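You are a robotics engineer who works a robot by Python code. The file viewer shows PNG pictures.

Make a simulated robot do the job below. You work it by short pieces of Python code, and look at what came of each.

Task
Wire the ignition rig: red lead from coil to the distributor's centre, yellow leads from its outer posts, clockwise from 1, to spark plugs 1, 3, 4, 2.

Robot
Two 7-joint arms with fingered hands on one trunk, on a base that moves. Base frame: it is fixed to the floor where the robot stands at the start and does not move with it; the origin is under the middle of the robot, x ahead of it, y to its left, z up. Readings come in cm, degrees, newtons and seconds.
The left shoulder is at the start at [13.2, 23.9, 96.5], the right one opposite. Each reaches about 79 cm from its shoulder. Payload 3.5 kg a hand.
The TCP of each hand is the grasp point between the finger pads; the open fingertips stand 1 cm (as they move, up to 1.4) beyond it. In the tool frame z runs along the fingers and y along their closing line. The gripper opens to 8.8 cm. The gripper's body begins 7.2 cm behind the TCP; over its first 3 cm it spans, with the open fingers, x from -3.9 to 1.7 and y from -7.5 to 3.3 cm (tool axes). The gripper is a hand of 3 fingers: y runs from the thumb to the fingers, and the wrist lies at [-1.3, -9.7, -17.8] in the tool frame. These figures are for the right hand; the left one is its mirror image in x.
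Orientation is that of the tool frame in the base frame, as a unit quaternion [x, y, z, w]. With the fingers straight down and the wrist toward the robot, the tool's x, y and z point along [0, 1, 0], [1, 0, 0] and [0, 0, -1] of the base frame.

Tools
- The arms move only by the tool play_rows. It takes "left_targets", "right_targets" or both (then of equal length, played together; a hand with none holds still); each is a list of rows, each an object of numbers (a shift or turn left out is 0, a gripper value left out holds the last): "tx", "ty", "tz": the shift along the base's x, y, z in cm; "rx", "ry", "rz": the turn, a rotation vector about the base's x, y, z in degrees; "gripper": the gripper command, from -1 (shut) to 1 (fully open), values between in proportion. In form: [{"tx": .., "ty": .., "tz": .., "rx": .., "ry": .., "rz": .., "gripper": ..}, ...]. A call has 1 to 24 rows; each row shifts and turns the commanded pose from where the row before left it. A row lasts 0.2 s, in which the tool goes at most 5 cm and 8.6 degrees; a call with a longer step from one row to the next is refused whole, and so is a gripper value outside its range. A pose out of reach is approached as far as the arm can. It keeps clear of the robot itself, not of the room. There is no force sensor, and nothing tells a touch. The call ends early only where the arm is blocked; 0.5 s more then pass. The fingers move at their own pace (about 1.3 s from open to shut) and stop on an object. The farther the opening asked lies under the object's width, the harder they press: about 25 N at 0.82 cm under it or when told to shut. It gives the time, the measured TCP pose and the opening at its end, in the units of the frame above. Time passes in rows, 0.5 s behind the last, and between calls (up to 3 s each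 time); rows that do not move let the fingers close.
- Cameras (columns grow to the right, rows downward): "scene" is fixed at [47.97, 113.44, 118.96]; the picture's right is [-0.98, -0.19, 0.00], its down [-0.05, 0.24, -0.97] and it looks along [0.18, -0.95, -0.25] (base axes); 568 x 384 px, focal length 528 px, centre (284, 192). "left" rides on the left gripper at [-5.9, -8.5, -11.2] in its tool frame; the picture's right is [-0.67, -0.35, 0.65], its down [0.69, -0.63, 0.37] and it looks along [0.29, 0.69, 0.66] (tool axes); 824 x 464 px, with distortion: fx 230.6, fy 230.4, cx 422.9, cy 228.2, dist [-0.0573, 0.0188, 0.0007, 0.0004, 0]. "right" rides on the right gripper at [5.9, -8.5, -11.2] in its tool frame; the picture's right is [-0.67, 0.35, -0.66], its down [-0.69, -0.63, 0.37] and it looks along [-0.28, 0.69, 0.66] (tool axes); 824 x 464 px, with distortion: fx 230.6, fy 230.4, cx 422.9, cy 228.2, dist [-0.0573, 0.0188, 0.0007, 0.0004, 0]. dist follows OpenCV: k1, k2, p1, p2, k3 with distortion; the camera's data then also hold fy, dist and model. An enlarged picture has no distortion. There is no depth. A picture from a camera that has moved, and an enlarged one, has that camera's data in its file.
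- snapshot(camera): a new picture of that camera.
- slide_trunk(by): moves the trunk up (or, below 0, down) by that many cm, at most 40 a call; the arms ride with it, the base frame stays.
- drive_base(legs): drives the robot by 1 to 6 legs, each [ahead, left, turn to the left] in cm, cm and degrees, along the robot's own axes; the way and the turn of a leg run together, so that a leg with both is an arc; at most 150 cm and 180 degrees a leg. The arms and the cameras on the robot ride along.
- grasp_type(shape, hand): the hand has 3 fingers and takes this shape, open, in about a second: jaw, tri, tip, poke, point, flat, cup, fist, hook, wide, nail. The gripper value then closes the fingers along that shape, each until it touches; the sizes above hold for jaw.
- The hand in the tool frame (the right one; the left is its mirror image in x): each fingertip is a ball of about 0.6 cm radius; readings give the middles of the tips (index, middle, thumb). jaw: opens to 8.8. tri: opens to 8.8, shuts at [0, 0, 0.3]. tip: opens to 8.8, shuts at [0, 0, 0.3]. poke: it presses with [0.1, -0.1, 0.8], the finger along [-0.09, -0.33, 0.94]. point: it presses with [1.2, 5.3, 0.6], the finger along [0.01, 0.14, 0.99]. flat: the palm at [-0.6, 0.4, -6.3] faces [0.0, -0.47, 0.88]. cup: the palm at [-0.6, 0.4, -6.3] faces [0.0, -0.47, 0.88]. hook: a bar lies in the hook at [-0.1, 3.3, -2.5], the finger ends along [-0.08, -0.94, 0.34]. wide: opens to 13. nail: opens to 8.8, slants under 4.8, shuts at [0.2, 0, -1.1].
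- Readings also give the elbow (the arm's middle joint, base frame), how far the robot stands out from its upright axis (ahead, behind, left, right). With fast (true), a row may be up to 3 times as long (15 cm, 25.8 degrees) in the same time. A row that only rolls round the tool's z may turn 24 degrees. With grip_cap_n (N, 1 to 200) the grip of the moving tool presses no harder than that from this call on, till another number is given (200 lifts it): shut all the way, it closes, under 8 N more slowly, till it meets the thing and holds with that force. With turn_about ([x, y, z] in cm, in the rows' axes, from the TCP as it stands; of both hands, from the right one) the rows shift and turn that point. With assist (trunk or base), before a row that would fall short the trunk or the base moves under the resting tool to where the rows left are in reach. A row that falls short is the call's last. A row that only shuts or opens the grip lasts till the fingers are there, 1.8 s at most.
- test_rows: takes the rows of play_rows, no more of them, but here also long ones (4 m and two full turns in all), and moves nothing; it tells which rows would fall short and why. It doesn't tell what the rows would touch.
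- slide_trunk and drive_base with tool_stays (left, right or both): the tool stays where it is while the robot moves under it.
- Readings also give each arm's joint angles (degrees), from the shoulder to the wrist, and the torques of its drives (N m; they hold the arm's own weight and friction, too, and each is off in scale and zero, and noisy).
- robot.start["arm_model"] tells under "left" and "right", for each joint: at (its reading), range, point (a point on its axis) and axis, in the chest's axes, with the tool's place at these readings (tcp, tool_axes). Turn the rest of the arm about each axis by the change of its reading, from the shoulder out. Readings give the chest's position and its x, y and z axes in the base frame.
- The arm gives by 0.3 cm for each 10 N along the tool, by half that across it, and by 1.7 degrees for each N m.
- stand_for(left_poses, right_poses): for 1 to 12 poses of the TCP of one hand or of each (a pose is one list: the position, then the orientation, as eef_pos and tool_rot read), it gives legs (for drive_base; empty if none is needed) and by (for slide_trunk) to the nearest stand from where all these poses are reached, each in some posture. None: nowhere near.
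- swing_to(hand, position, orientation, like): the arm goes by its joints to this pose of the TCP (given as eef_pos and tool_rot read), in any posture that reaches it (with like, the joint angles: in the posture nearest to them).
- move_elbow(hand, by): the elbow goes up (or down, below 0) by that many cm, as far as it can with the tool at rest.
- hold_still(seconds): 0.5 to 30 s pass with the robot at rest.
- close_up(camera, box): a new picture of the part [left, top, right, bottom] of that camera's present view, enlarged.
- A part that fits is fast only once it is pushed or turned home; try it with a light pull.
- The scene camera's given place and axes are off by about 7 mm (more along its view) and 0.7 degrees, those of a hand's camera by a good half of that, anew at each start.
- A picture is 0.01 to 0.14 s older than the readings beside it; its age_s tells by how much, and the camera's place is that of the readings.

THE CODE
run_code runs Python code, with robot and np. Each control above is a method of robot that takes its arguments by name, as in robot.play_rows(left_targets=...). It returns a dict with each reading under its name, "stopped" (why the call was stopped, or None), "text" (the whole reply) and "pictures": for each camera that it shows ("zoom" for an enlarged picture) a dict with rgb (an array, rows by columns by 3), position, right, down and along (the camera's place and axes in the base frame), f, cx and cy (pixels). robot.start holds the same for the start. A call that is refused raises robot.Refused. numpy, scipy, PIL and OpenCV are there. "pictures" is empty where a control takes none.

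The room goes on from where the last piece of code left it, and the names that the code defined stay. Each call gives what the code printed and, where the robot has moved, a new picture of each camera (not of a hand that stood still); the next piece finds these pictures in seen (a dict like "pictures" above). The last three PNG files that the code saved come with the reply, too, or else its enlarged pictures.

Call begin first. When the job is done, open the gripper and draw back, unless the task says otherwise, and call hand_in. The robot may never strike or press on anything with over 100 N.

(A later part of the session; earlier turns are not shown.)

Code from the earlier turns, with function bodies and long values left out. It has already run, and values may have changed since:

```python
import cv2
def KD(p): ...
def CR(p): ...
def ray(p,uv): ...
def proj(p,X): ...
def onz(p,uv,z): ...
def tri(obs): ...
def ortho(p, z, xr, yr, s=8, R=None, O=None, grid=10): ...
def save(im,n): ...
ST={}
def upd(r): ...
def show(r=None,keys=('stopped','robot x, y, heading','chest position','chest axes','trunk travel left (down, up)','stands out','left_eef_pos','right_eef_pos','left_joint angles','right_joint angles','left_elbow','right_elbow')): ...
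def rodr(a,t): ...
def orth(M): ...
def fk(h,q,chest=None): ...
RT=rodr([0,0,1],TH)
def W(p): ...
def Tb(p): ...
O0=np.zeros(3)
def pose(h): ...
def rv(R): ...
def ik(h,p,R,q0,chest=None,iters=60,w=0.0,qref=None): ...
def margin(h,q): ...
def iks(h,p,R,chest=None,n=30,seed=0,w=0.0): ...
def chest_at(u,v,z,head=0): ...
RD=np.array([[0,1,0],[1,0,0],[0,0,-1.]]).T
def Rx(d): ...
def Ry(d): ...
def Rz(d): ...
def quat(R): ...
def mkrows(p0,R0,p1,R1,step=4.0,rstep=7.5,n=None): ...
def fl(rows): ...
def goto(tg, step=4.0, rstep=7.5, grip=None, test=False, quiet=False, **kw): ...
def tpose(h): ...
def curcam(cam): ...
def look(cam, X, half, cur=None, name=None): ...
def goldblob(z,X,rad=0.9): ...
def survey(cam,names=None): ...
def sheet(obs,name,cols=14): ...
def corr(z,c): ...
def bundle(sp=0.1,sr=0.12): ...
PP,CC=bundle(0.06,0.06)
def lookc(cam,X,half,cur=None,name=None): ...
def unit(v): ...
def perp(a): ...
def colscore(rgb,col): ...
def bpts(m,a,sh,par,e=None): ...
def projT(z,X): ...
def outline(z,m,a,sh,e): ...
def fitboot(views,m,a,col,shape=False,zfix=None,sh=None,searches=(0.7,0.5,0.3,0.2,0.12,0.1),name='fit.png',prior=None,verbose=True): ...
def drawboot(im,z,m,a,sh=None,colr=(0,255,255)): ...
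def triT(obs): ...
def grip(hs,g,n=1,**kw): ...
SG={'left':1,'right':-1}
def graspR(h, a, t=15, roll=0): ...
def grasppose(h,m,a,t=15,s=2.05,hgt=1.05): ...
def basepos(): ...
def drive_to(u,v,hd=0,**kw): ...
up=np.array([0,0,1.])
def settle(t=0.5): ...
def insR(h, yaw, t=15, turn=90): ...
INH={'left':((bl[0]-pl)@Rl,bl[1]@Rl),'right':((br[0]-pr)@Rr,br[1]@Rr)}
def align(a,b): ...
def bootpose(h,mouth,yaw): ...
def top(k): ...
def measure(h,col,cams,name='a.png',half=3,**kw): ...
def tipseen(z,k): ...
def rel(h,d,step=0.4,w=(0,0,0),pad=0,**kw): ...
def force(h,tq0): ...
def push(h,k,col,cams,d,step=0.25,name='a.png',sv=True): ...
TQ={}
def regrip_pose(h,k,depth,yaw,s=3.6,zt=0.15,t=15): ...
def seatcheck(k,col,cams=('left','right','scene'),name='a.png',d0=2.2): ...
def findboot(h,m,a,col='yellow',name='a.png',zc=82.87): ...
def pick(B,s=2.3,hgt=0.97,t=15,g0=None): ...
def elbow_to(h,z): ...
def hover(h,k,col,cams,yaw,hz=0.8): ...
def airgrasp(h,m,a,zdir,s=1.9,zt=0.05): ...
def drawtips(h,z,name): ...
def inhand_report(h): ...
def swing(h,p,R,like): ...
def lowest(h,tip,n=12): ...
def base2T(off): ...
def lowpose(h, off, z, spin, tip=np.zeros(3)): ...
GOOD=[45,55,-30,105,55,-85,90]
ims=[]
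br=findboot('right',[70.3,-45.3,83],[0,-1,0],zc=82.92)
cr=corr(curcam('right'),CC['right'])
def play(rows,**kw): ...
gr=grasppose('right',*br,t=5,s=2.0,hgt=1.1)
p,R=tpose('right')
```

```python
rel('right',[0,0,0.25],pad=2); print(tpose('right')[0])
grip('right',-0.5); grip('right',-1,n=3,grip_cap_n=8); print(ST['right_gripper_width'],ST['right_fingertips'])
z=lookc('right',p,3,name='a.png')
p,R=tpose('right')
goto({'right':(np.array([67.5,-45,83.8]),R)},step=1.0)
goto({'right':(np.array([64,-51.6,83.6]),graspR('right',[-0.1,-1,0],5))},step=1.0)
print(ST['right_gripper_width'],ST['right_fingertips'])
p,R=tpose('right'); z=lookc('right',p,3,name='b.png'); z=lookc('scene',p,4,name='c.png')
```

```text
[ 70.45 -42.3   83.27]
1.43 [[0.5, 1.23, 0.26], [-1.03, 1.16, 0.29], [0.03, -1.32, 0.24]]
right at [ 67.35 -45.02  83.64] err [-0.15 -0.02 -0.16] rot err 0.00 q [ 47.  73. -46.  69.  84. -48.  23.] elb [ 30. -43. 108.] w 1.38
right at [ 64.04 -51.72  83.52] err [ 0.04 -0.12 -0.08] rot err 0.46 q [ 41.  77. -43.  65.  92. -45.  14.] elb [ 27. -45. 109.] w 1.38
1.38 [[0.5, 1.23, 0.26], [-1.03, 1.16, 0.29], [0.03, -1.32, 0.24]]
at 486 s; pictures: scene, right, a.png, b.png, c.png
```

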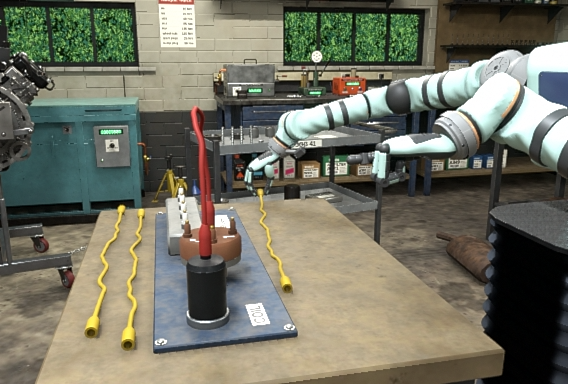

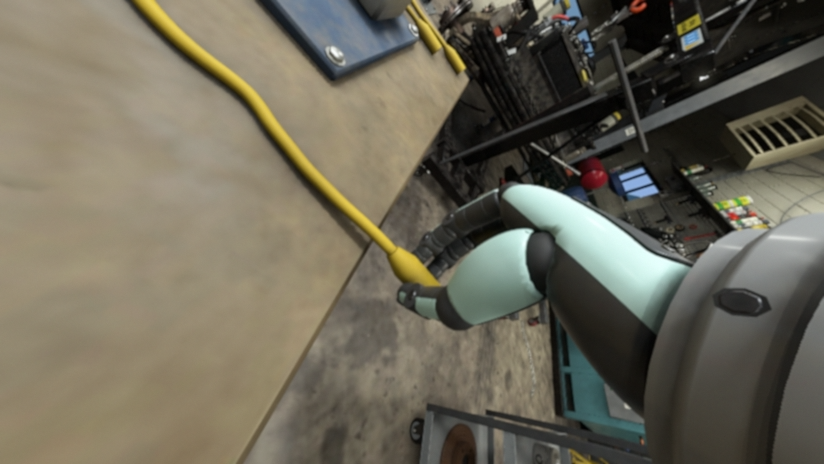

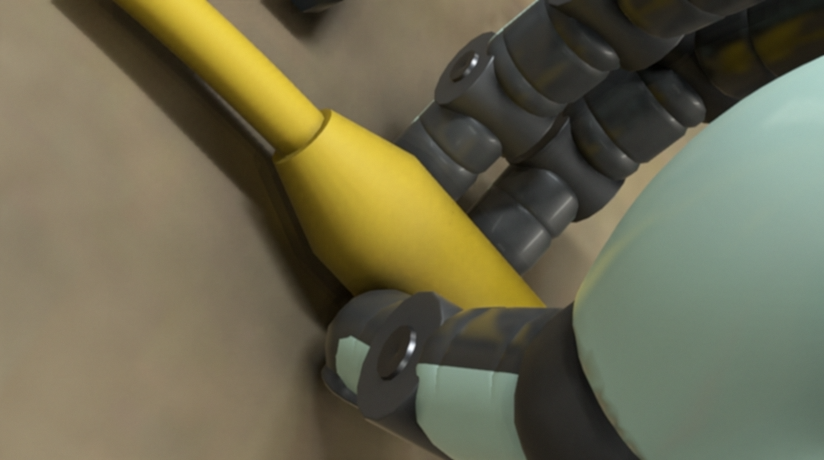

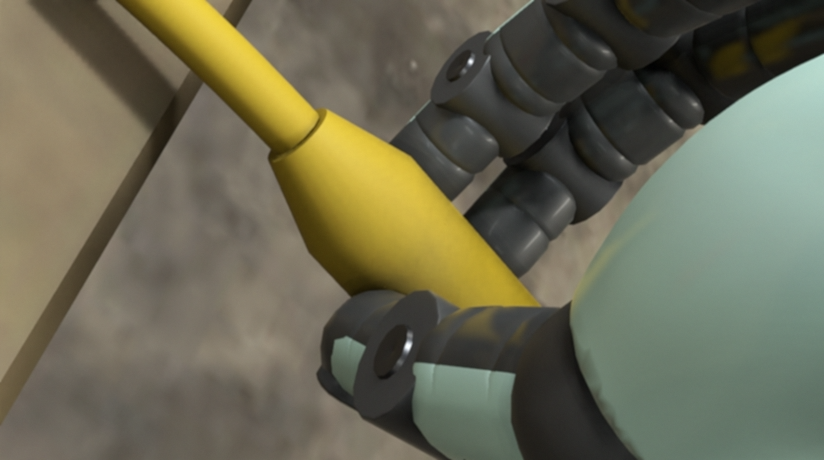

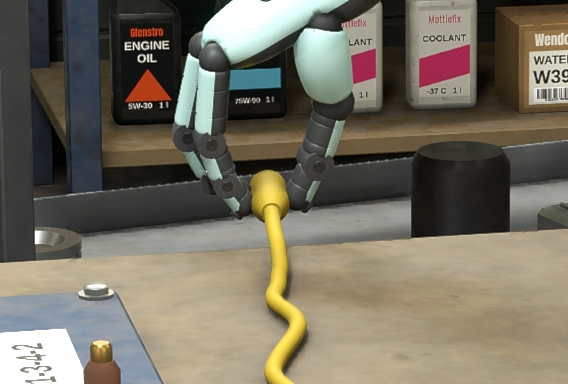

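```python
rel('right',[0,0,-0.9],step=0.3); grip('right',-0.45,n=2); grip('right',0.0,n=3); settle(1)
p,R=tpose('right'); goto({'right':(p+np.array([0,-1,4]),R)},step=1.5); settle()
vs=[lookc('right',p,3.5,name='b.png'),lookc('scene',p,4,name='c.png')]
bb=fitboot(vs,p+np.array([-0.2,-2,-0.6]),[-0.1,-1,-0.1],'yellow',name='a.png',searches=(1.2,1.0,0.7,0.5,0.3,0.2,0.12,0.1))
```

```text
right at [ 63.79 -52.63  86.73] err [-0.15 -0.19 -0.16] rot err 0.00 q [ 42.  80. -41.  65.  96. -49.  12.] elb [ 27. -45. 110.] w 4.11
mouth [ 63.54 -53.29  81.77] axis [-0.121, -0.98, -0.161] n [81, 80] med 0.027 sd [0.007, 0.006, 0.014, 0.003, 0.006]
at 492 s; pictures: scene, right, b.png, c.png, a.png
```

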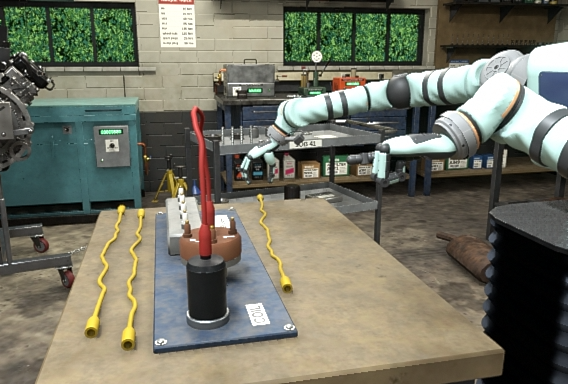

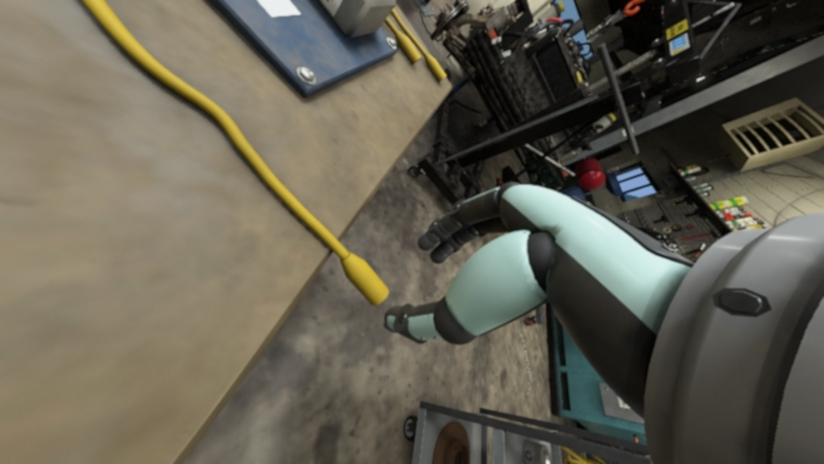

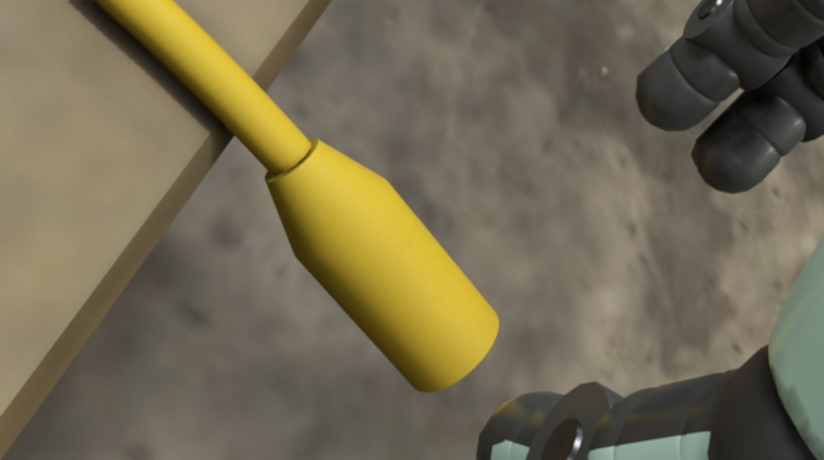

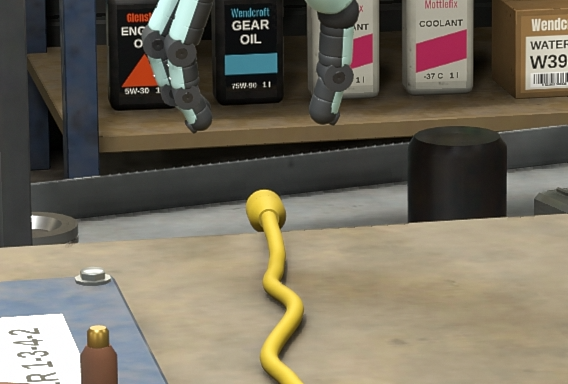

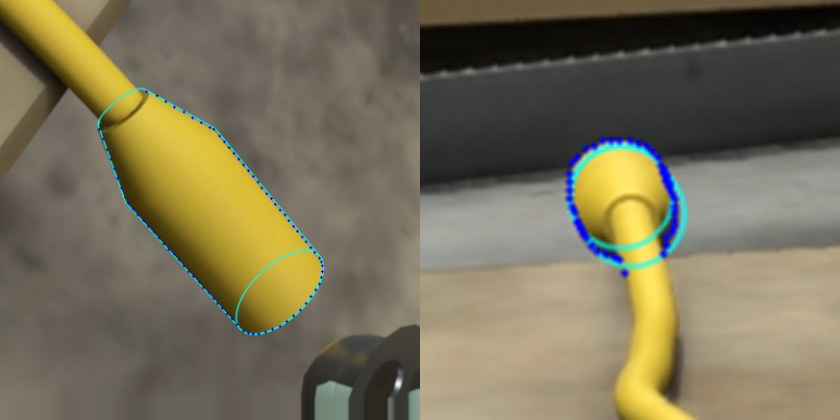

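```python
def hookpose(h,m,a,zdir,yz=(2.3,-3.2),xm=1.9):
    x=unit(a)*SG[h]; z=unit(np.array(zdir,float)-x*(x@zdir)); y=np.cross(z,x); R=np.array([x,y,z]).T
    return np.array(m)-R@np.array([SG[h]*xm,yz[0],yz[1]]),R
goto({'right':([64,-52,96],tpose('right')[1])},step=3)
r=upd(robot.grasp_type(shape='hook',hand='right'))
zd=np.array([np.sin(np.radians(20)),0,-np.cos(np.radians(20))])
hp=hookpose('right',*bb,zd)
goto({'right':(hp[0]+np.array([2.3,0,7]),hp[1])},step=3)
goto({'right':(hp[0]+np.array([2.3,0,0.3]),hp[1])},step=1.5)
goto({'right':hp},step=0.7); settle()
c=bb[0]-2*bb[1]
vs=[lookc('right',c,3.5,name='a.png'),lookc('scene',c,5,name='b.png'),lookc('left',c,5,name='c.png')]
```

```text
right at [ 64.12 -51.9   96.01] err [0.12 0.1  0.01] rot err 0.00 q [ 49.  86. -39.  70. 101. -61.  18.] elb [ 26. -46. 114.] w 4.12
right at [ 65.18 -50.74  85.33] err [ 0.1  -0.04 -0.  ] rot err 0.61 q [ 25.  78. -30.  70. 105. -18.  -2.] elb [ 22. -46. 107.] w 3.99
right at [ 65.11 -50.74  78.79] err [ 0.02 -0.04  0.16] rot err 0.46 q [ 24.  65. -22.  60. 110. -21. -21.] elb [ 24. -44. 101.] w 3.99
right at [ 62.73 -50.73  78.26] err [-0.05 -0.04 -0.07] rot err 0.26 q [ 18.  67. -21.  65. 110. -18. -20.] elb [ 22. -44. 102.] w 3.99
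at 499 s; pictures: scene, right, a.png, b.png, c.png
```

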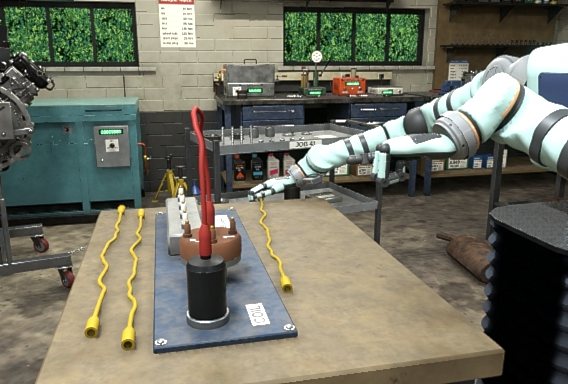

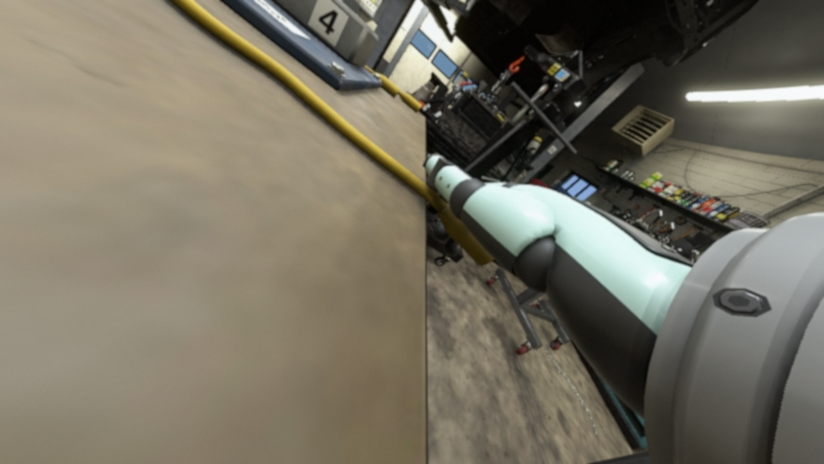

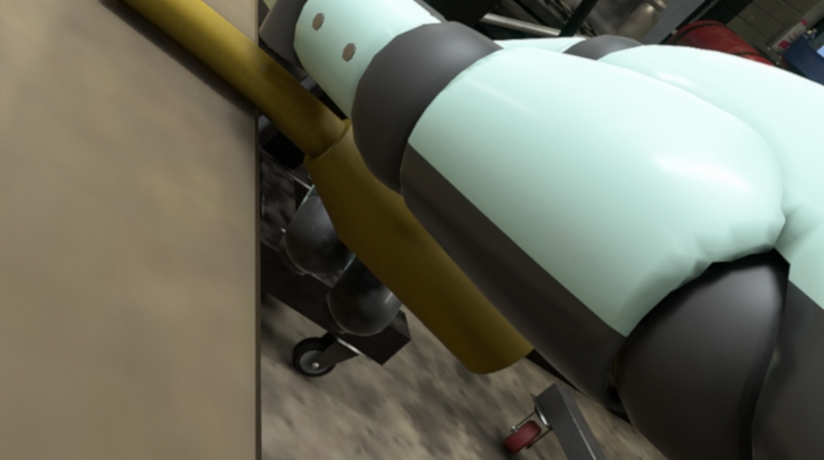

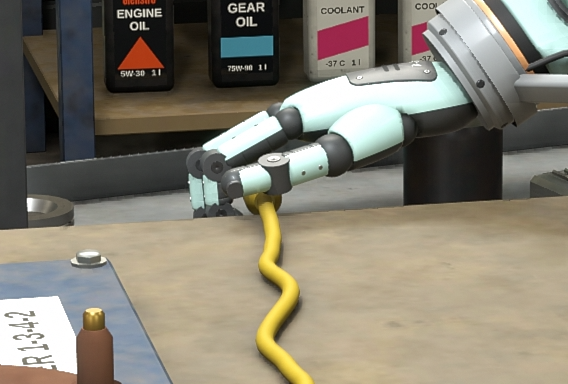

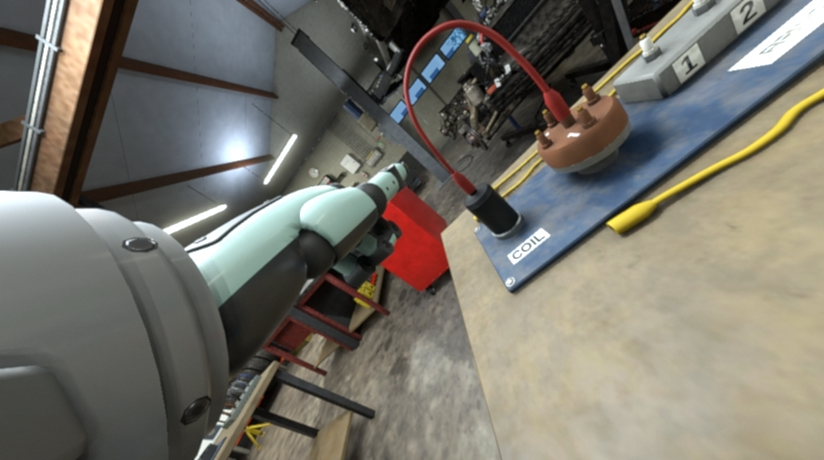

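```python
grip('right',0.4,n=2,grip_cap_n=12); z=lookc('right',c,3.5,name='a.png')
grip('right',-1,n=4); print(ST['right_gripper_width'],ST['right_fingertips'])
z=lookc('right',c,3.5,name='b.png')
rel('right',[0,0,4],step=1); print(ST['right_gripper_width'],ST['right_fingertips'])
z=lookc('scene',c+4*up,5,name='c.png')
```

```text
1.54 [[0.61, 0.67, -3.18], [-0.78, 0.61, -2.78], [3.24, 4.5, -3.66]]
0.72 [[0.59, 0.16, -3.92], [-0.77, 0.14, -3.58], [3.24, 4.5, -3.66]]
at 504 s; pictures: scene, right, a.png, b.png, c.png
```

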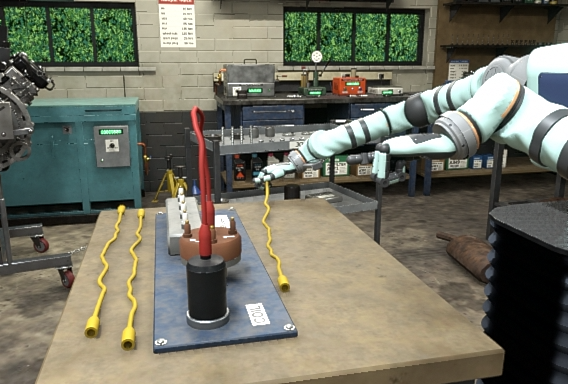

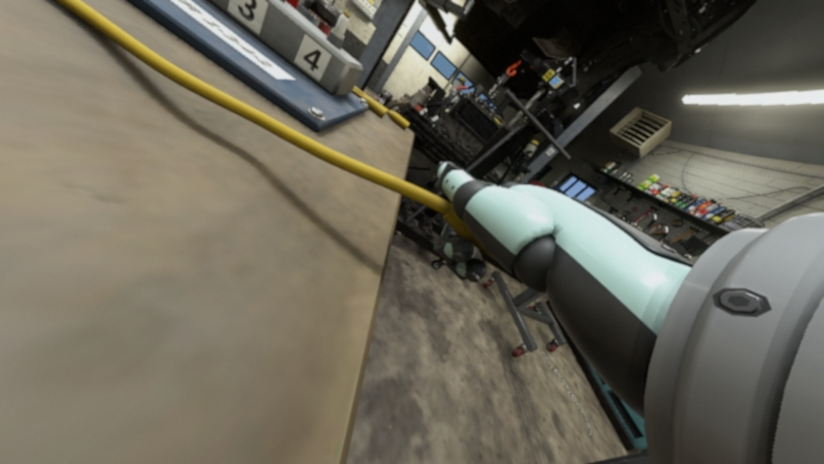

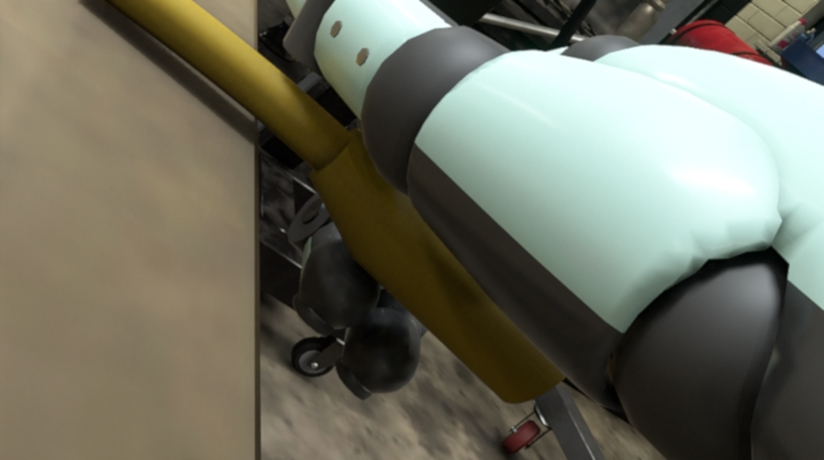

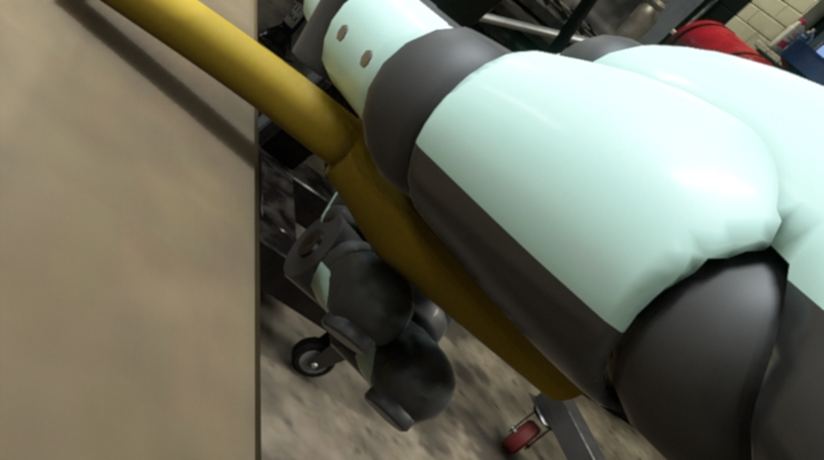

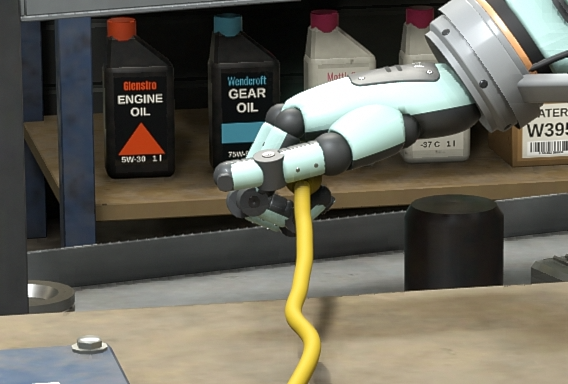

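```python
p,R=tpose('right')
goto({'right':(np.array([61,-40,100]),Rx(-30)@R)},step=2)
r=upd(robot.grasp_type(shape='hook',hand='left'))
goto({'left':([62,-14,98],insR('left',10,t=10))},step=3); settle(3)
p,R=tpose('right'); c=p+R@np.array([0,1.7,-4.3]); print(ST['right_gripper_width'],ST['right_fingertips'])
vs=[lookc('right',c,3.5,name='a.png'),lookc('scene',c,5,name='b.png'),lookc('left',c,4,name='c.png')]
```

```text
right at [ 61.16 -40.03 100.13] err [ 0.16 -0.03  0.13] rot err 0.47 q [ 16.  89. -10. 117.  48. -63.  66.] elb [ 20. -48. 113.] w 0.07
left at [ 61.92 -14.13  97.82] err [-0.08 -0.13 -0.18] rot err 0.20 q [ 49.   1. -42.  86.   6. -40. 126.] elb [35. 25. 92.] w 3.99
0.01 [[0.61, -0.52, -5.29], [-0.89, -0.48, -5.57], [4.07, 4.06, -3.49]]
at 515 s; pictures: scene, right, left, a.png, b.png, c.png
```

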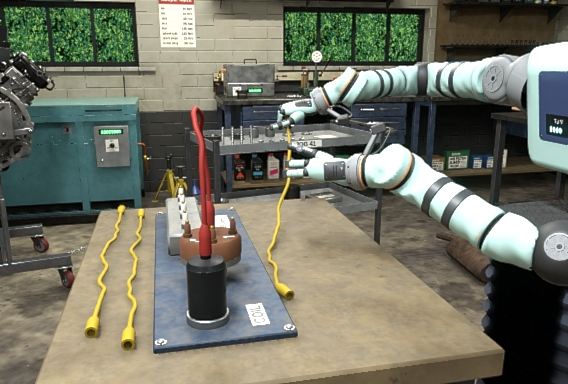

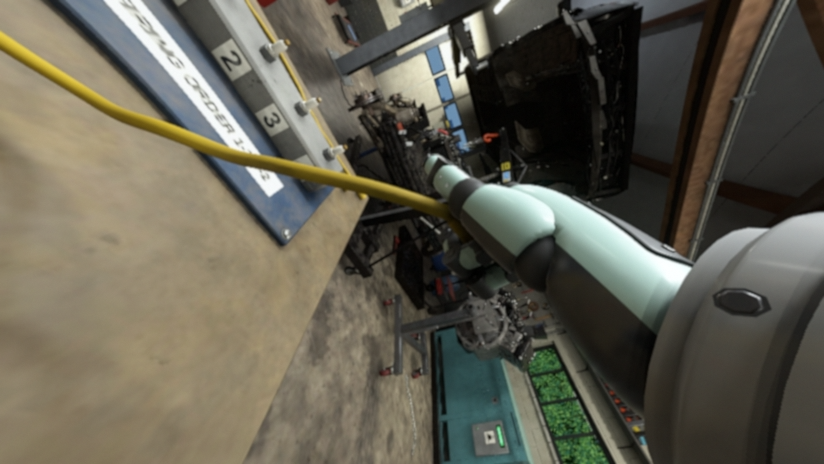

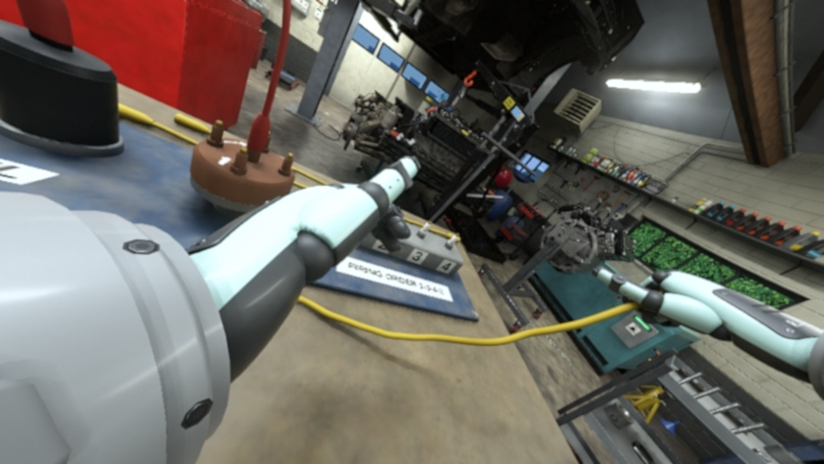

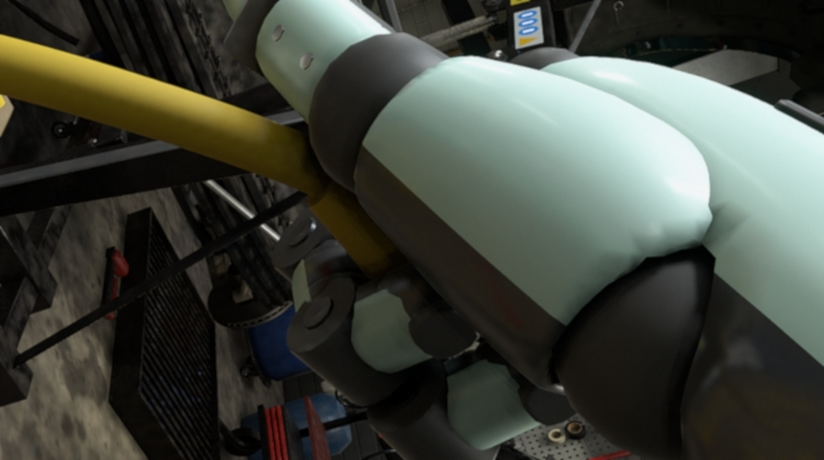

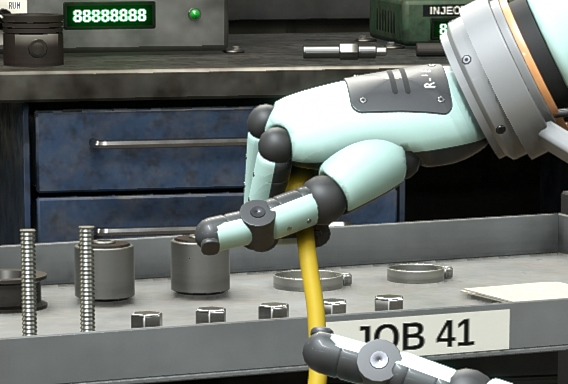

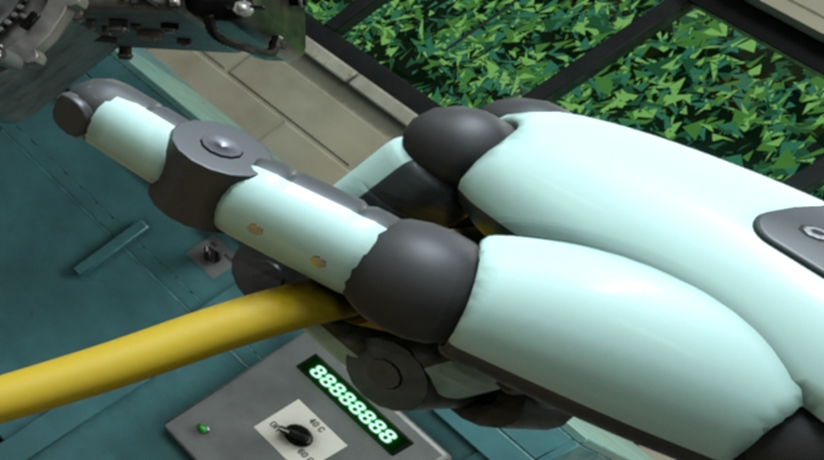

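```python
goto({'left':([60,2,93],insR('left',10,t=10))},step=3)
goto({'right':([63,-24,108],insR('right',-10,t=0))},step=2,rstep=5); settle(2)
p,R=tpose('right'); c=p+R@np.array([-1,1.5,-4.8]); print(ST['right_gripper_width'],ST['right_fingertips'])
vs=[lookc('right',c,3.5,name='a.png'),lookc('scene',c,5,name='b.png'),lookc('left',c,4,name='c.png')]
```

```text
left at [60.07  2.42 93.09] err [0.07 0.42 0.09] rot err 0.06 q [ 35.  28. -42. 106.  14. -30. 123.] elb [30. 41. 90.] w 3.99
right at [ 62.94 -24.2  108.1 ] err [-0.06 -0.2   0.1 ] rot err 0.38 q [ 35.  50.   8.  77. 150. -82.  46.] elb [ 29. -39.  98.] w 0.01
0.01 [[0.61, -0.52, -5.29], [-0.98, -0.54, -5.72], [4.07, 4.06, -3.49]]
at 526 s; pictures: scene, right, left, a.png, b.png, c.png
```

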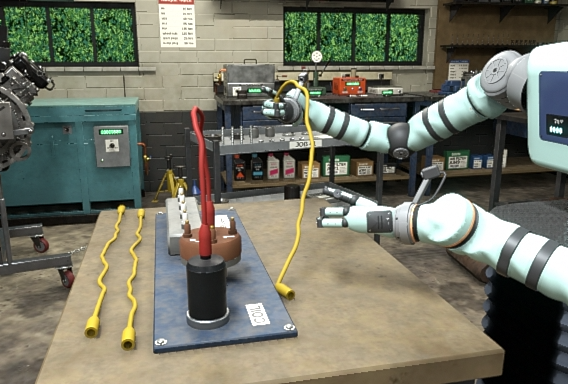

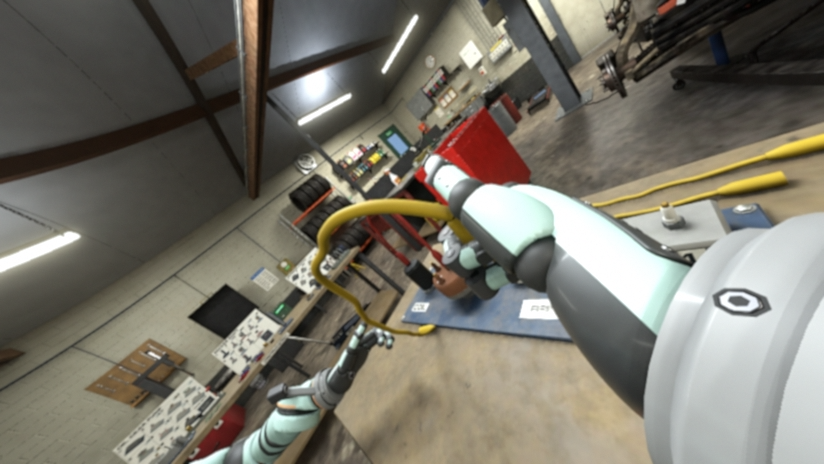

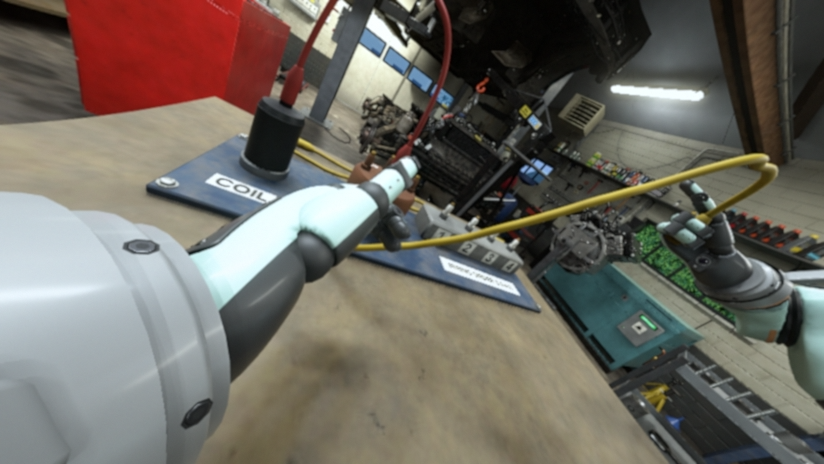

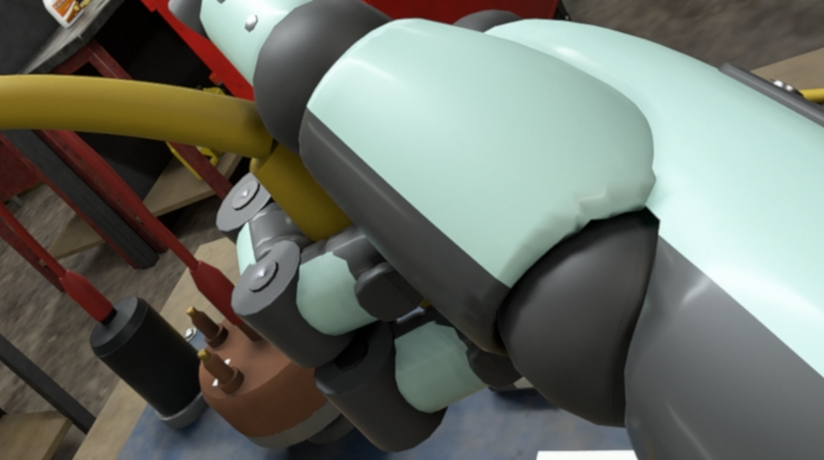

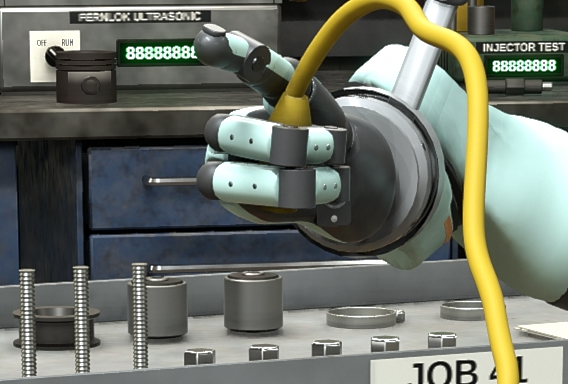

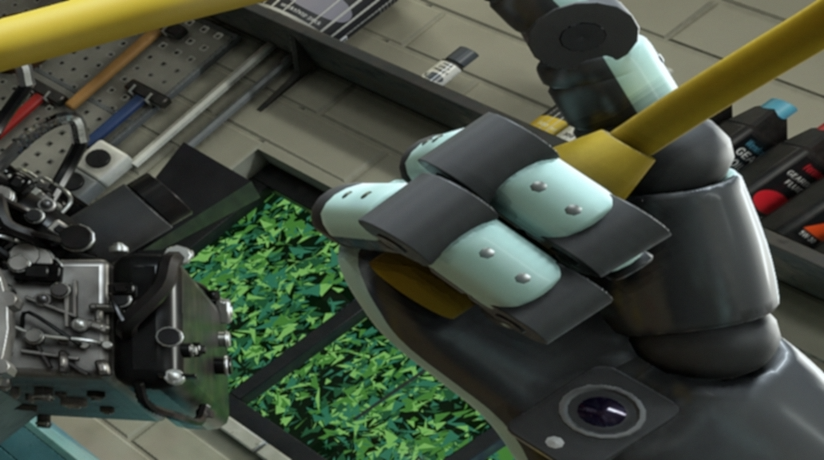

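```python
goto({'right':([62,-20,118],Rx(10)@Ry(-35)@RD)},step=2,rstep=5)
r=upd(robot.slide_trunk(by=14))
goto({'left':([58,6,102],insR('left',20,t=0))},step=3)
goto({'right':([61,-18,146],Rx(-10)@Ry(-40)@RD)},step=1.5); print(ST['right_fingertips'])
goto({'right':([61,-18,152],Rx(-10)@Ry(-40)@RD)},step=1.0); settle(4); print(ST['right_fingertips'])
```

```text
right at [ 62.01 -19.91 118.04] err [0.01 0.09 0.04] rot err 0.64 q [ 55.  77. -15. 127.  71. -87.  91.] elb [ 30. -44. 114.] w 0.01
left at [ 57.77   5.97 102.11] err [-0.23 -0.03  0.11] rot err 0.32 q [ 11.  10. -27.  95.  26. -10.  82.] elb [ 18.  34. 100.] w 3.99
right at [ 61.12 -17.95 146.01] err [0.12 0.05 0.01] rot err 0.69 q [  83.   68.  -31.  110.   78. -102.   73.] elb [ 32. -39. 136.] w 0.01
[[0.69, -0.59, -5.35], [-0.98, -0.54, -5.72], [4.07, 4.06, -3.49]]
right at [ 60.87 -18.   152.17] err [-0.13 -0.    0.17] rot err 0.56 q [  93.   66.  -31.  101.   82. -106.   70.] elb [ 33. -37. 140.] w 0.01
[[0.69, -0.59, -5.35], [-0.98, -0.54, -5.72], [4.07, 4.06, -3.49]]
at 542 s; pictures: scene, right, left
```

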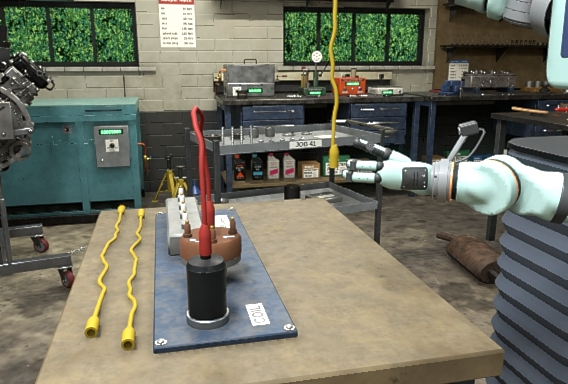

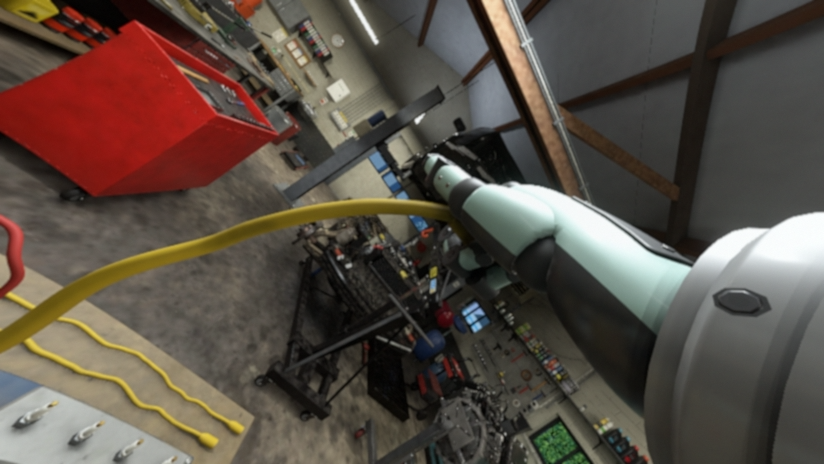

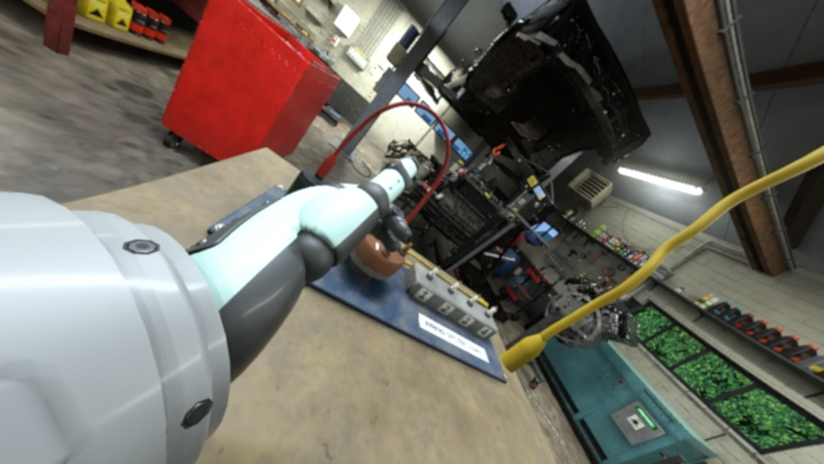

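```python
cl=corr(curcam('left'),CC['left']); cs=corr(curcam('scene'),CC['scene'])
m0,e=triT([(cl,(506,362)),(cs,(333,168))]); print(m0,e)
vs=[lookc('left',m0+2*up,3.5),lookc('scene',m0+2*up,3.5)]
bh=fitboot(vs,m0,-up,'yellow',name='a.png',searches=(1.0,0.7,0.5,0.3,0.2,0.12,0.1))
settle(0.7); vs=[lookc('left',m0+2*up,3.5),lookc('scene',m0+2*up,3.5)]
bh2=fitboot(vs,*bh,'yellow',name=None,searches=(1.0,0.7,0.5,0.3,0.2,0.12,0.1))
settle(0.5); vs=[lookc('left',m0+2*up,3.5),lookc('scene',m0+2*up,3.5)]
bh3=fitboot(vs,*bh,'yellow',name=None,searches=(1.0,0.7,0.5,0.3,0.2,0.12,0.1))
```

```text
[57.96 -7.96 98.85] [0.01 0.01]
mouth [57.78 -7.76 98.88] axis [-0.022, -0.004, -1.0] n [80, 6] med 0.009 sd [0.021, 0.037, 0.011, 0.019, 0.011] 
mouth [58.25 -8.01 98.88] axis [-0.028, 0.012, -1.0] n [60, 73] med 0.027 sd [0.007, 0.015, 0.006, 0.007, 0.003] 
mouth [58.87 -7.16 99.03] axis [0.004, 0.006, -1.0] n [81, 81] med 0.020 sd [0.005, 0.01, 0.006, 0.005, 0.002]
at 551 s; pictures: scene, a.png
```

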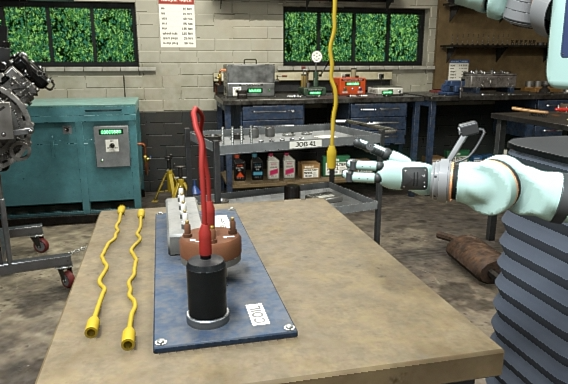

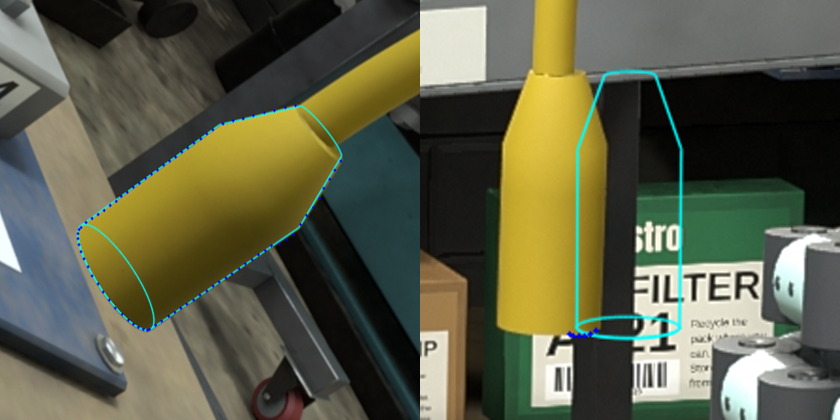

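```python
mh=np.array([58.3,-7.6,98.92]); zd=insR('left',10,t=0)[:,2]
P=lambda yz:hookpose('left',mh,-up,zd,yz=yz,xm=1.9)
goto({'left':P((-0.5,4))},step=2)
goto({'left':P((-0.3,-2.9))},step=1.0)
goto({'left':P((3.3,-3.3))},step=0.6); settle(2)
vs=[lookc('left',mh+2*up,3.5,name='a.png'),lookc('scene',mh+2*up,5,name='b.png')]
```

```text
left at [ 58.14  -3.75 100.97] err [ 0.04 -0.18  0.15] rot err 0.23 q [ 24.   7. -39.  80.  29.  -2.  81.] elb [ 24.  31. 101.] w 3.99
left at [ 59.22 -10.33 100.58] err [ 0.12  0.07 -0.24] rot err 0.36 q [ 29.  -5. -37.  66.  26.   1.  77.] elb [ 25.  25. 103.] w 3.99
left at [ 55.68 -11.39 100.76] err [ 0.05  0.04 -0.06] rot err 0.17 q [ 50.  11. -79.  74. 106.  41.  17.] elb [ 34.  30. 109.] w 3.99
at 564 s; pictures: scene, left, a.png, b.png
```

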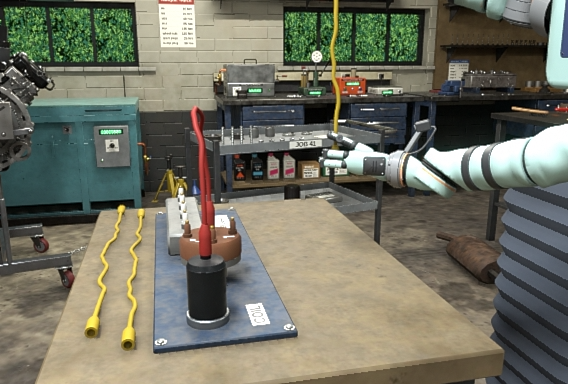

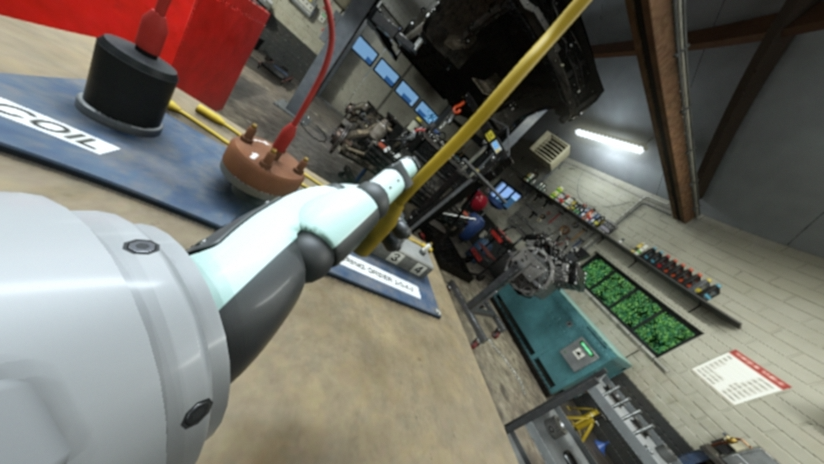

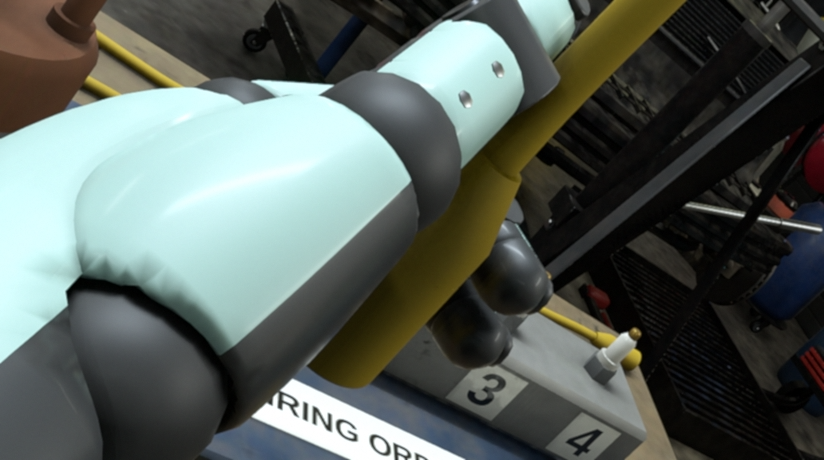

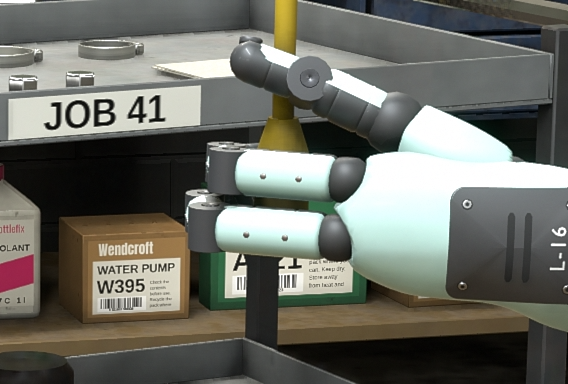

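```python
grip('left',0.3,n=2,grip_cap_n=12); grip('left',-1,n=4); settle(2); print(ST['left_gripper_width'],ST['left_fingertips'])
settle(3); print(ST['left_gripper_width'],ST['left_fingertips'])
p,R=tpose('left'); c=p+R@np.array([0,1.5,-4.8])
vs=[lookc('left',c,3.5,name='a.png'),lookc('scene',c,5,name='b.png')]
```

```text
0.3 [[-0.61, 0.12, -4.25], [0.91, 0.23, -4.23], [-3.34, 4.5, -3.67]]
0.0 [[-0.58, -0.49, -5.05], [0.88, -0.43, -5.26], [-4.16, 4.08, -3.51]]
at 577 s; pictures: scene, left, a.png, b.png
```

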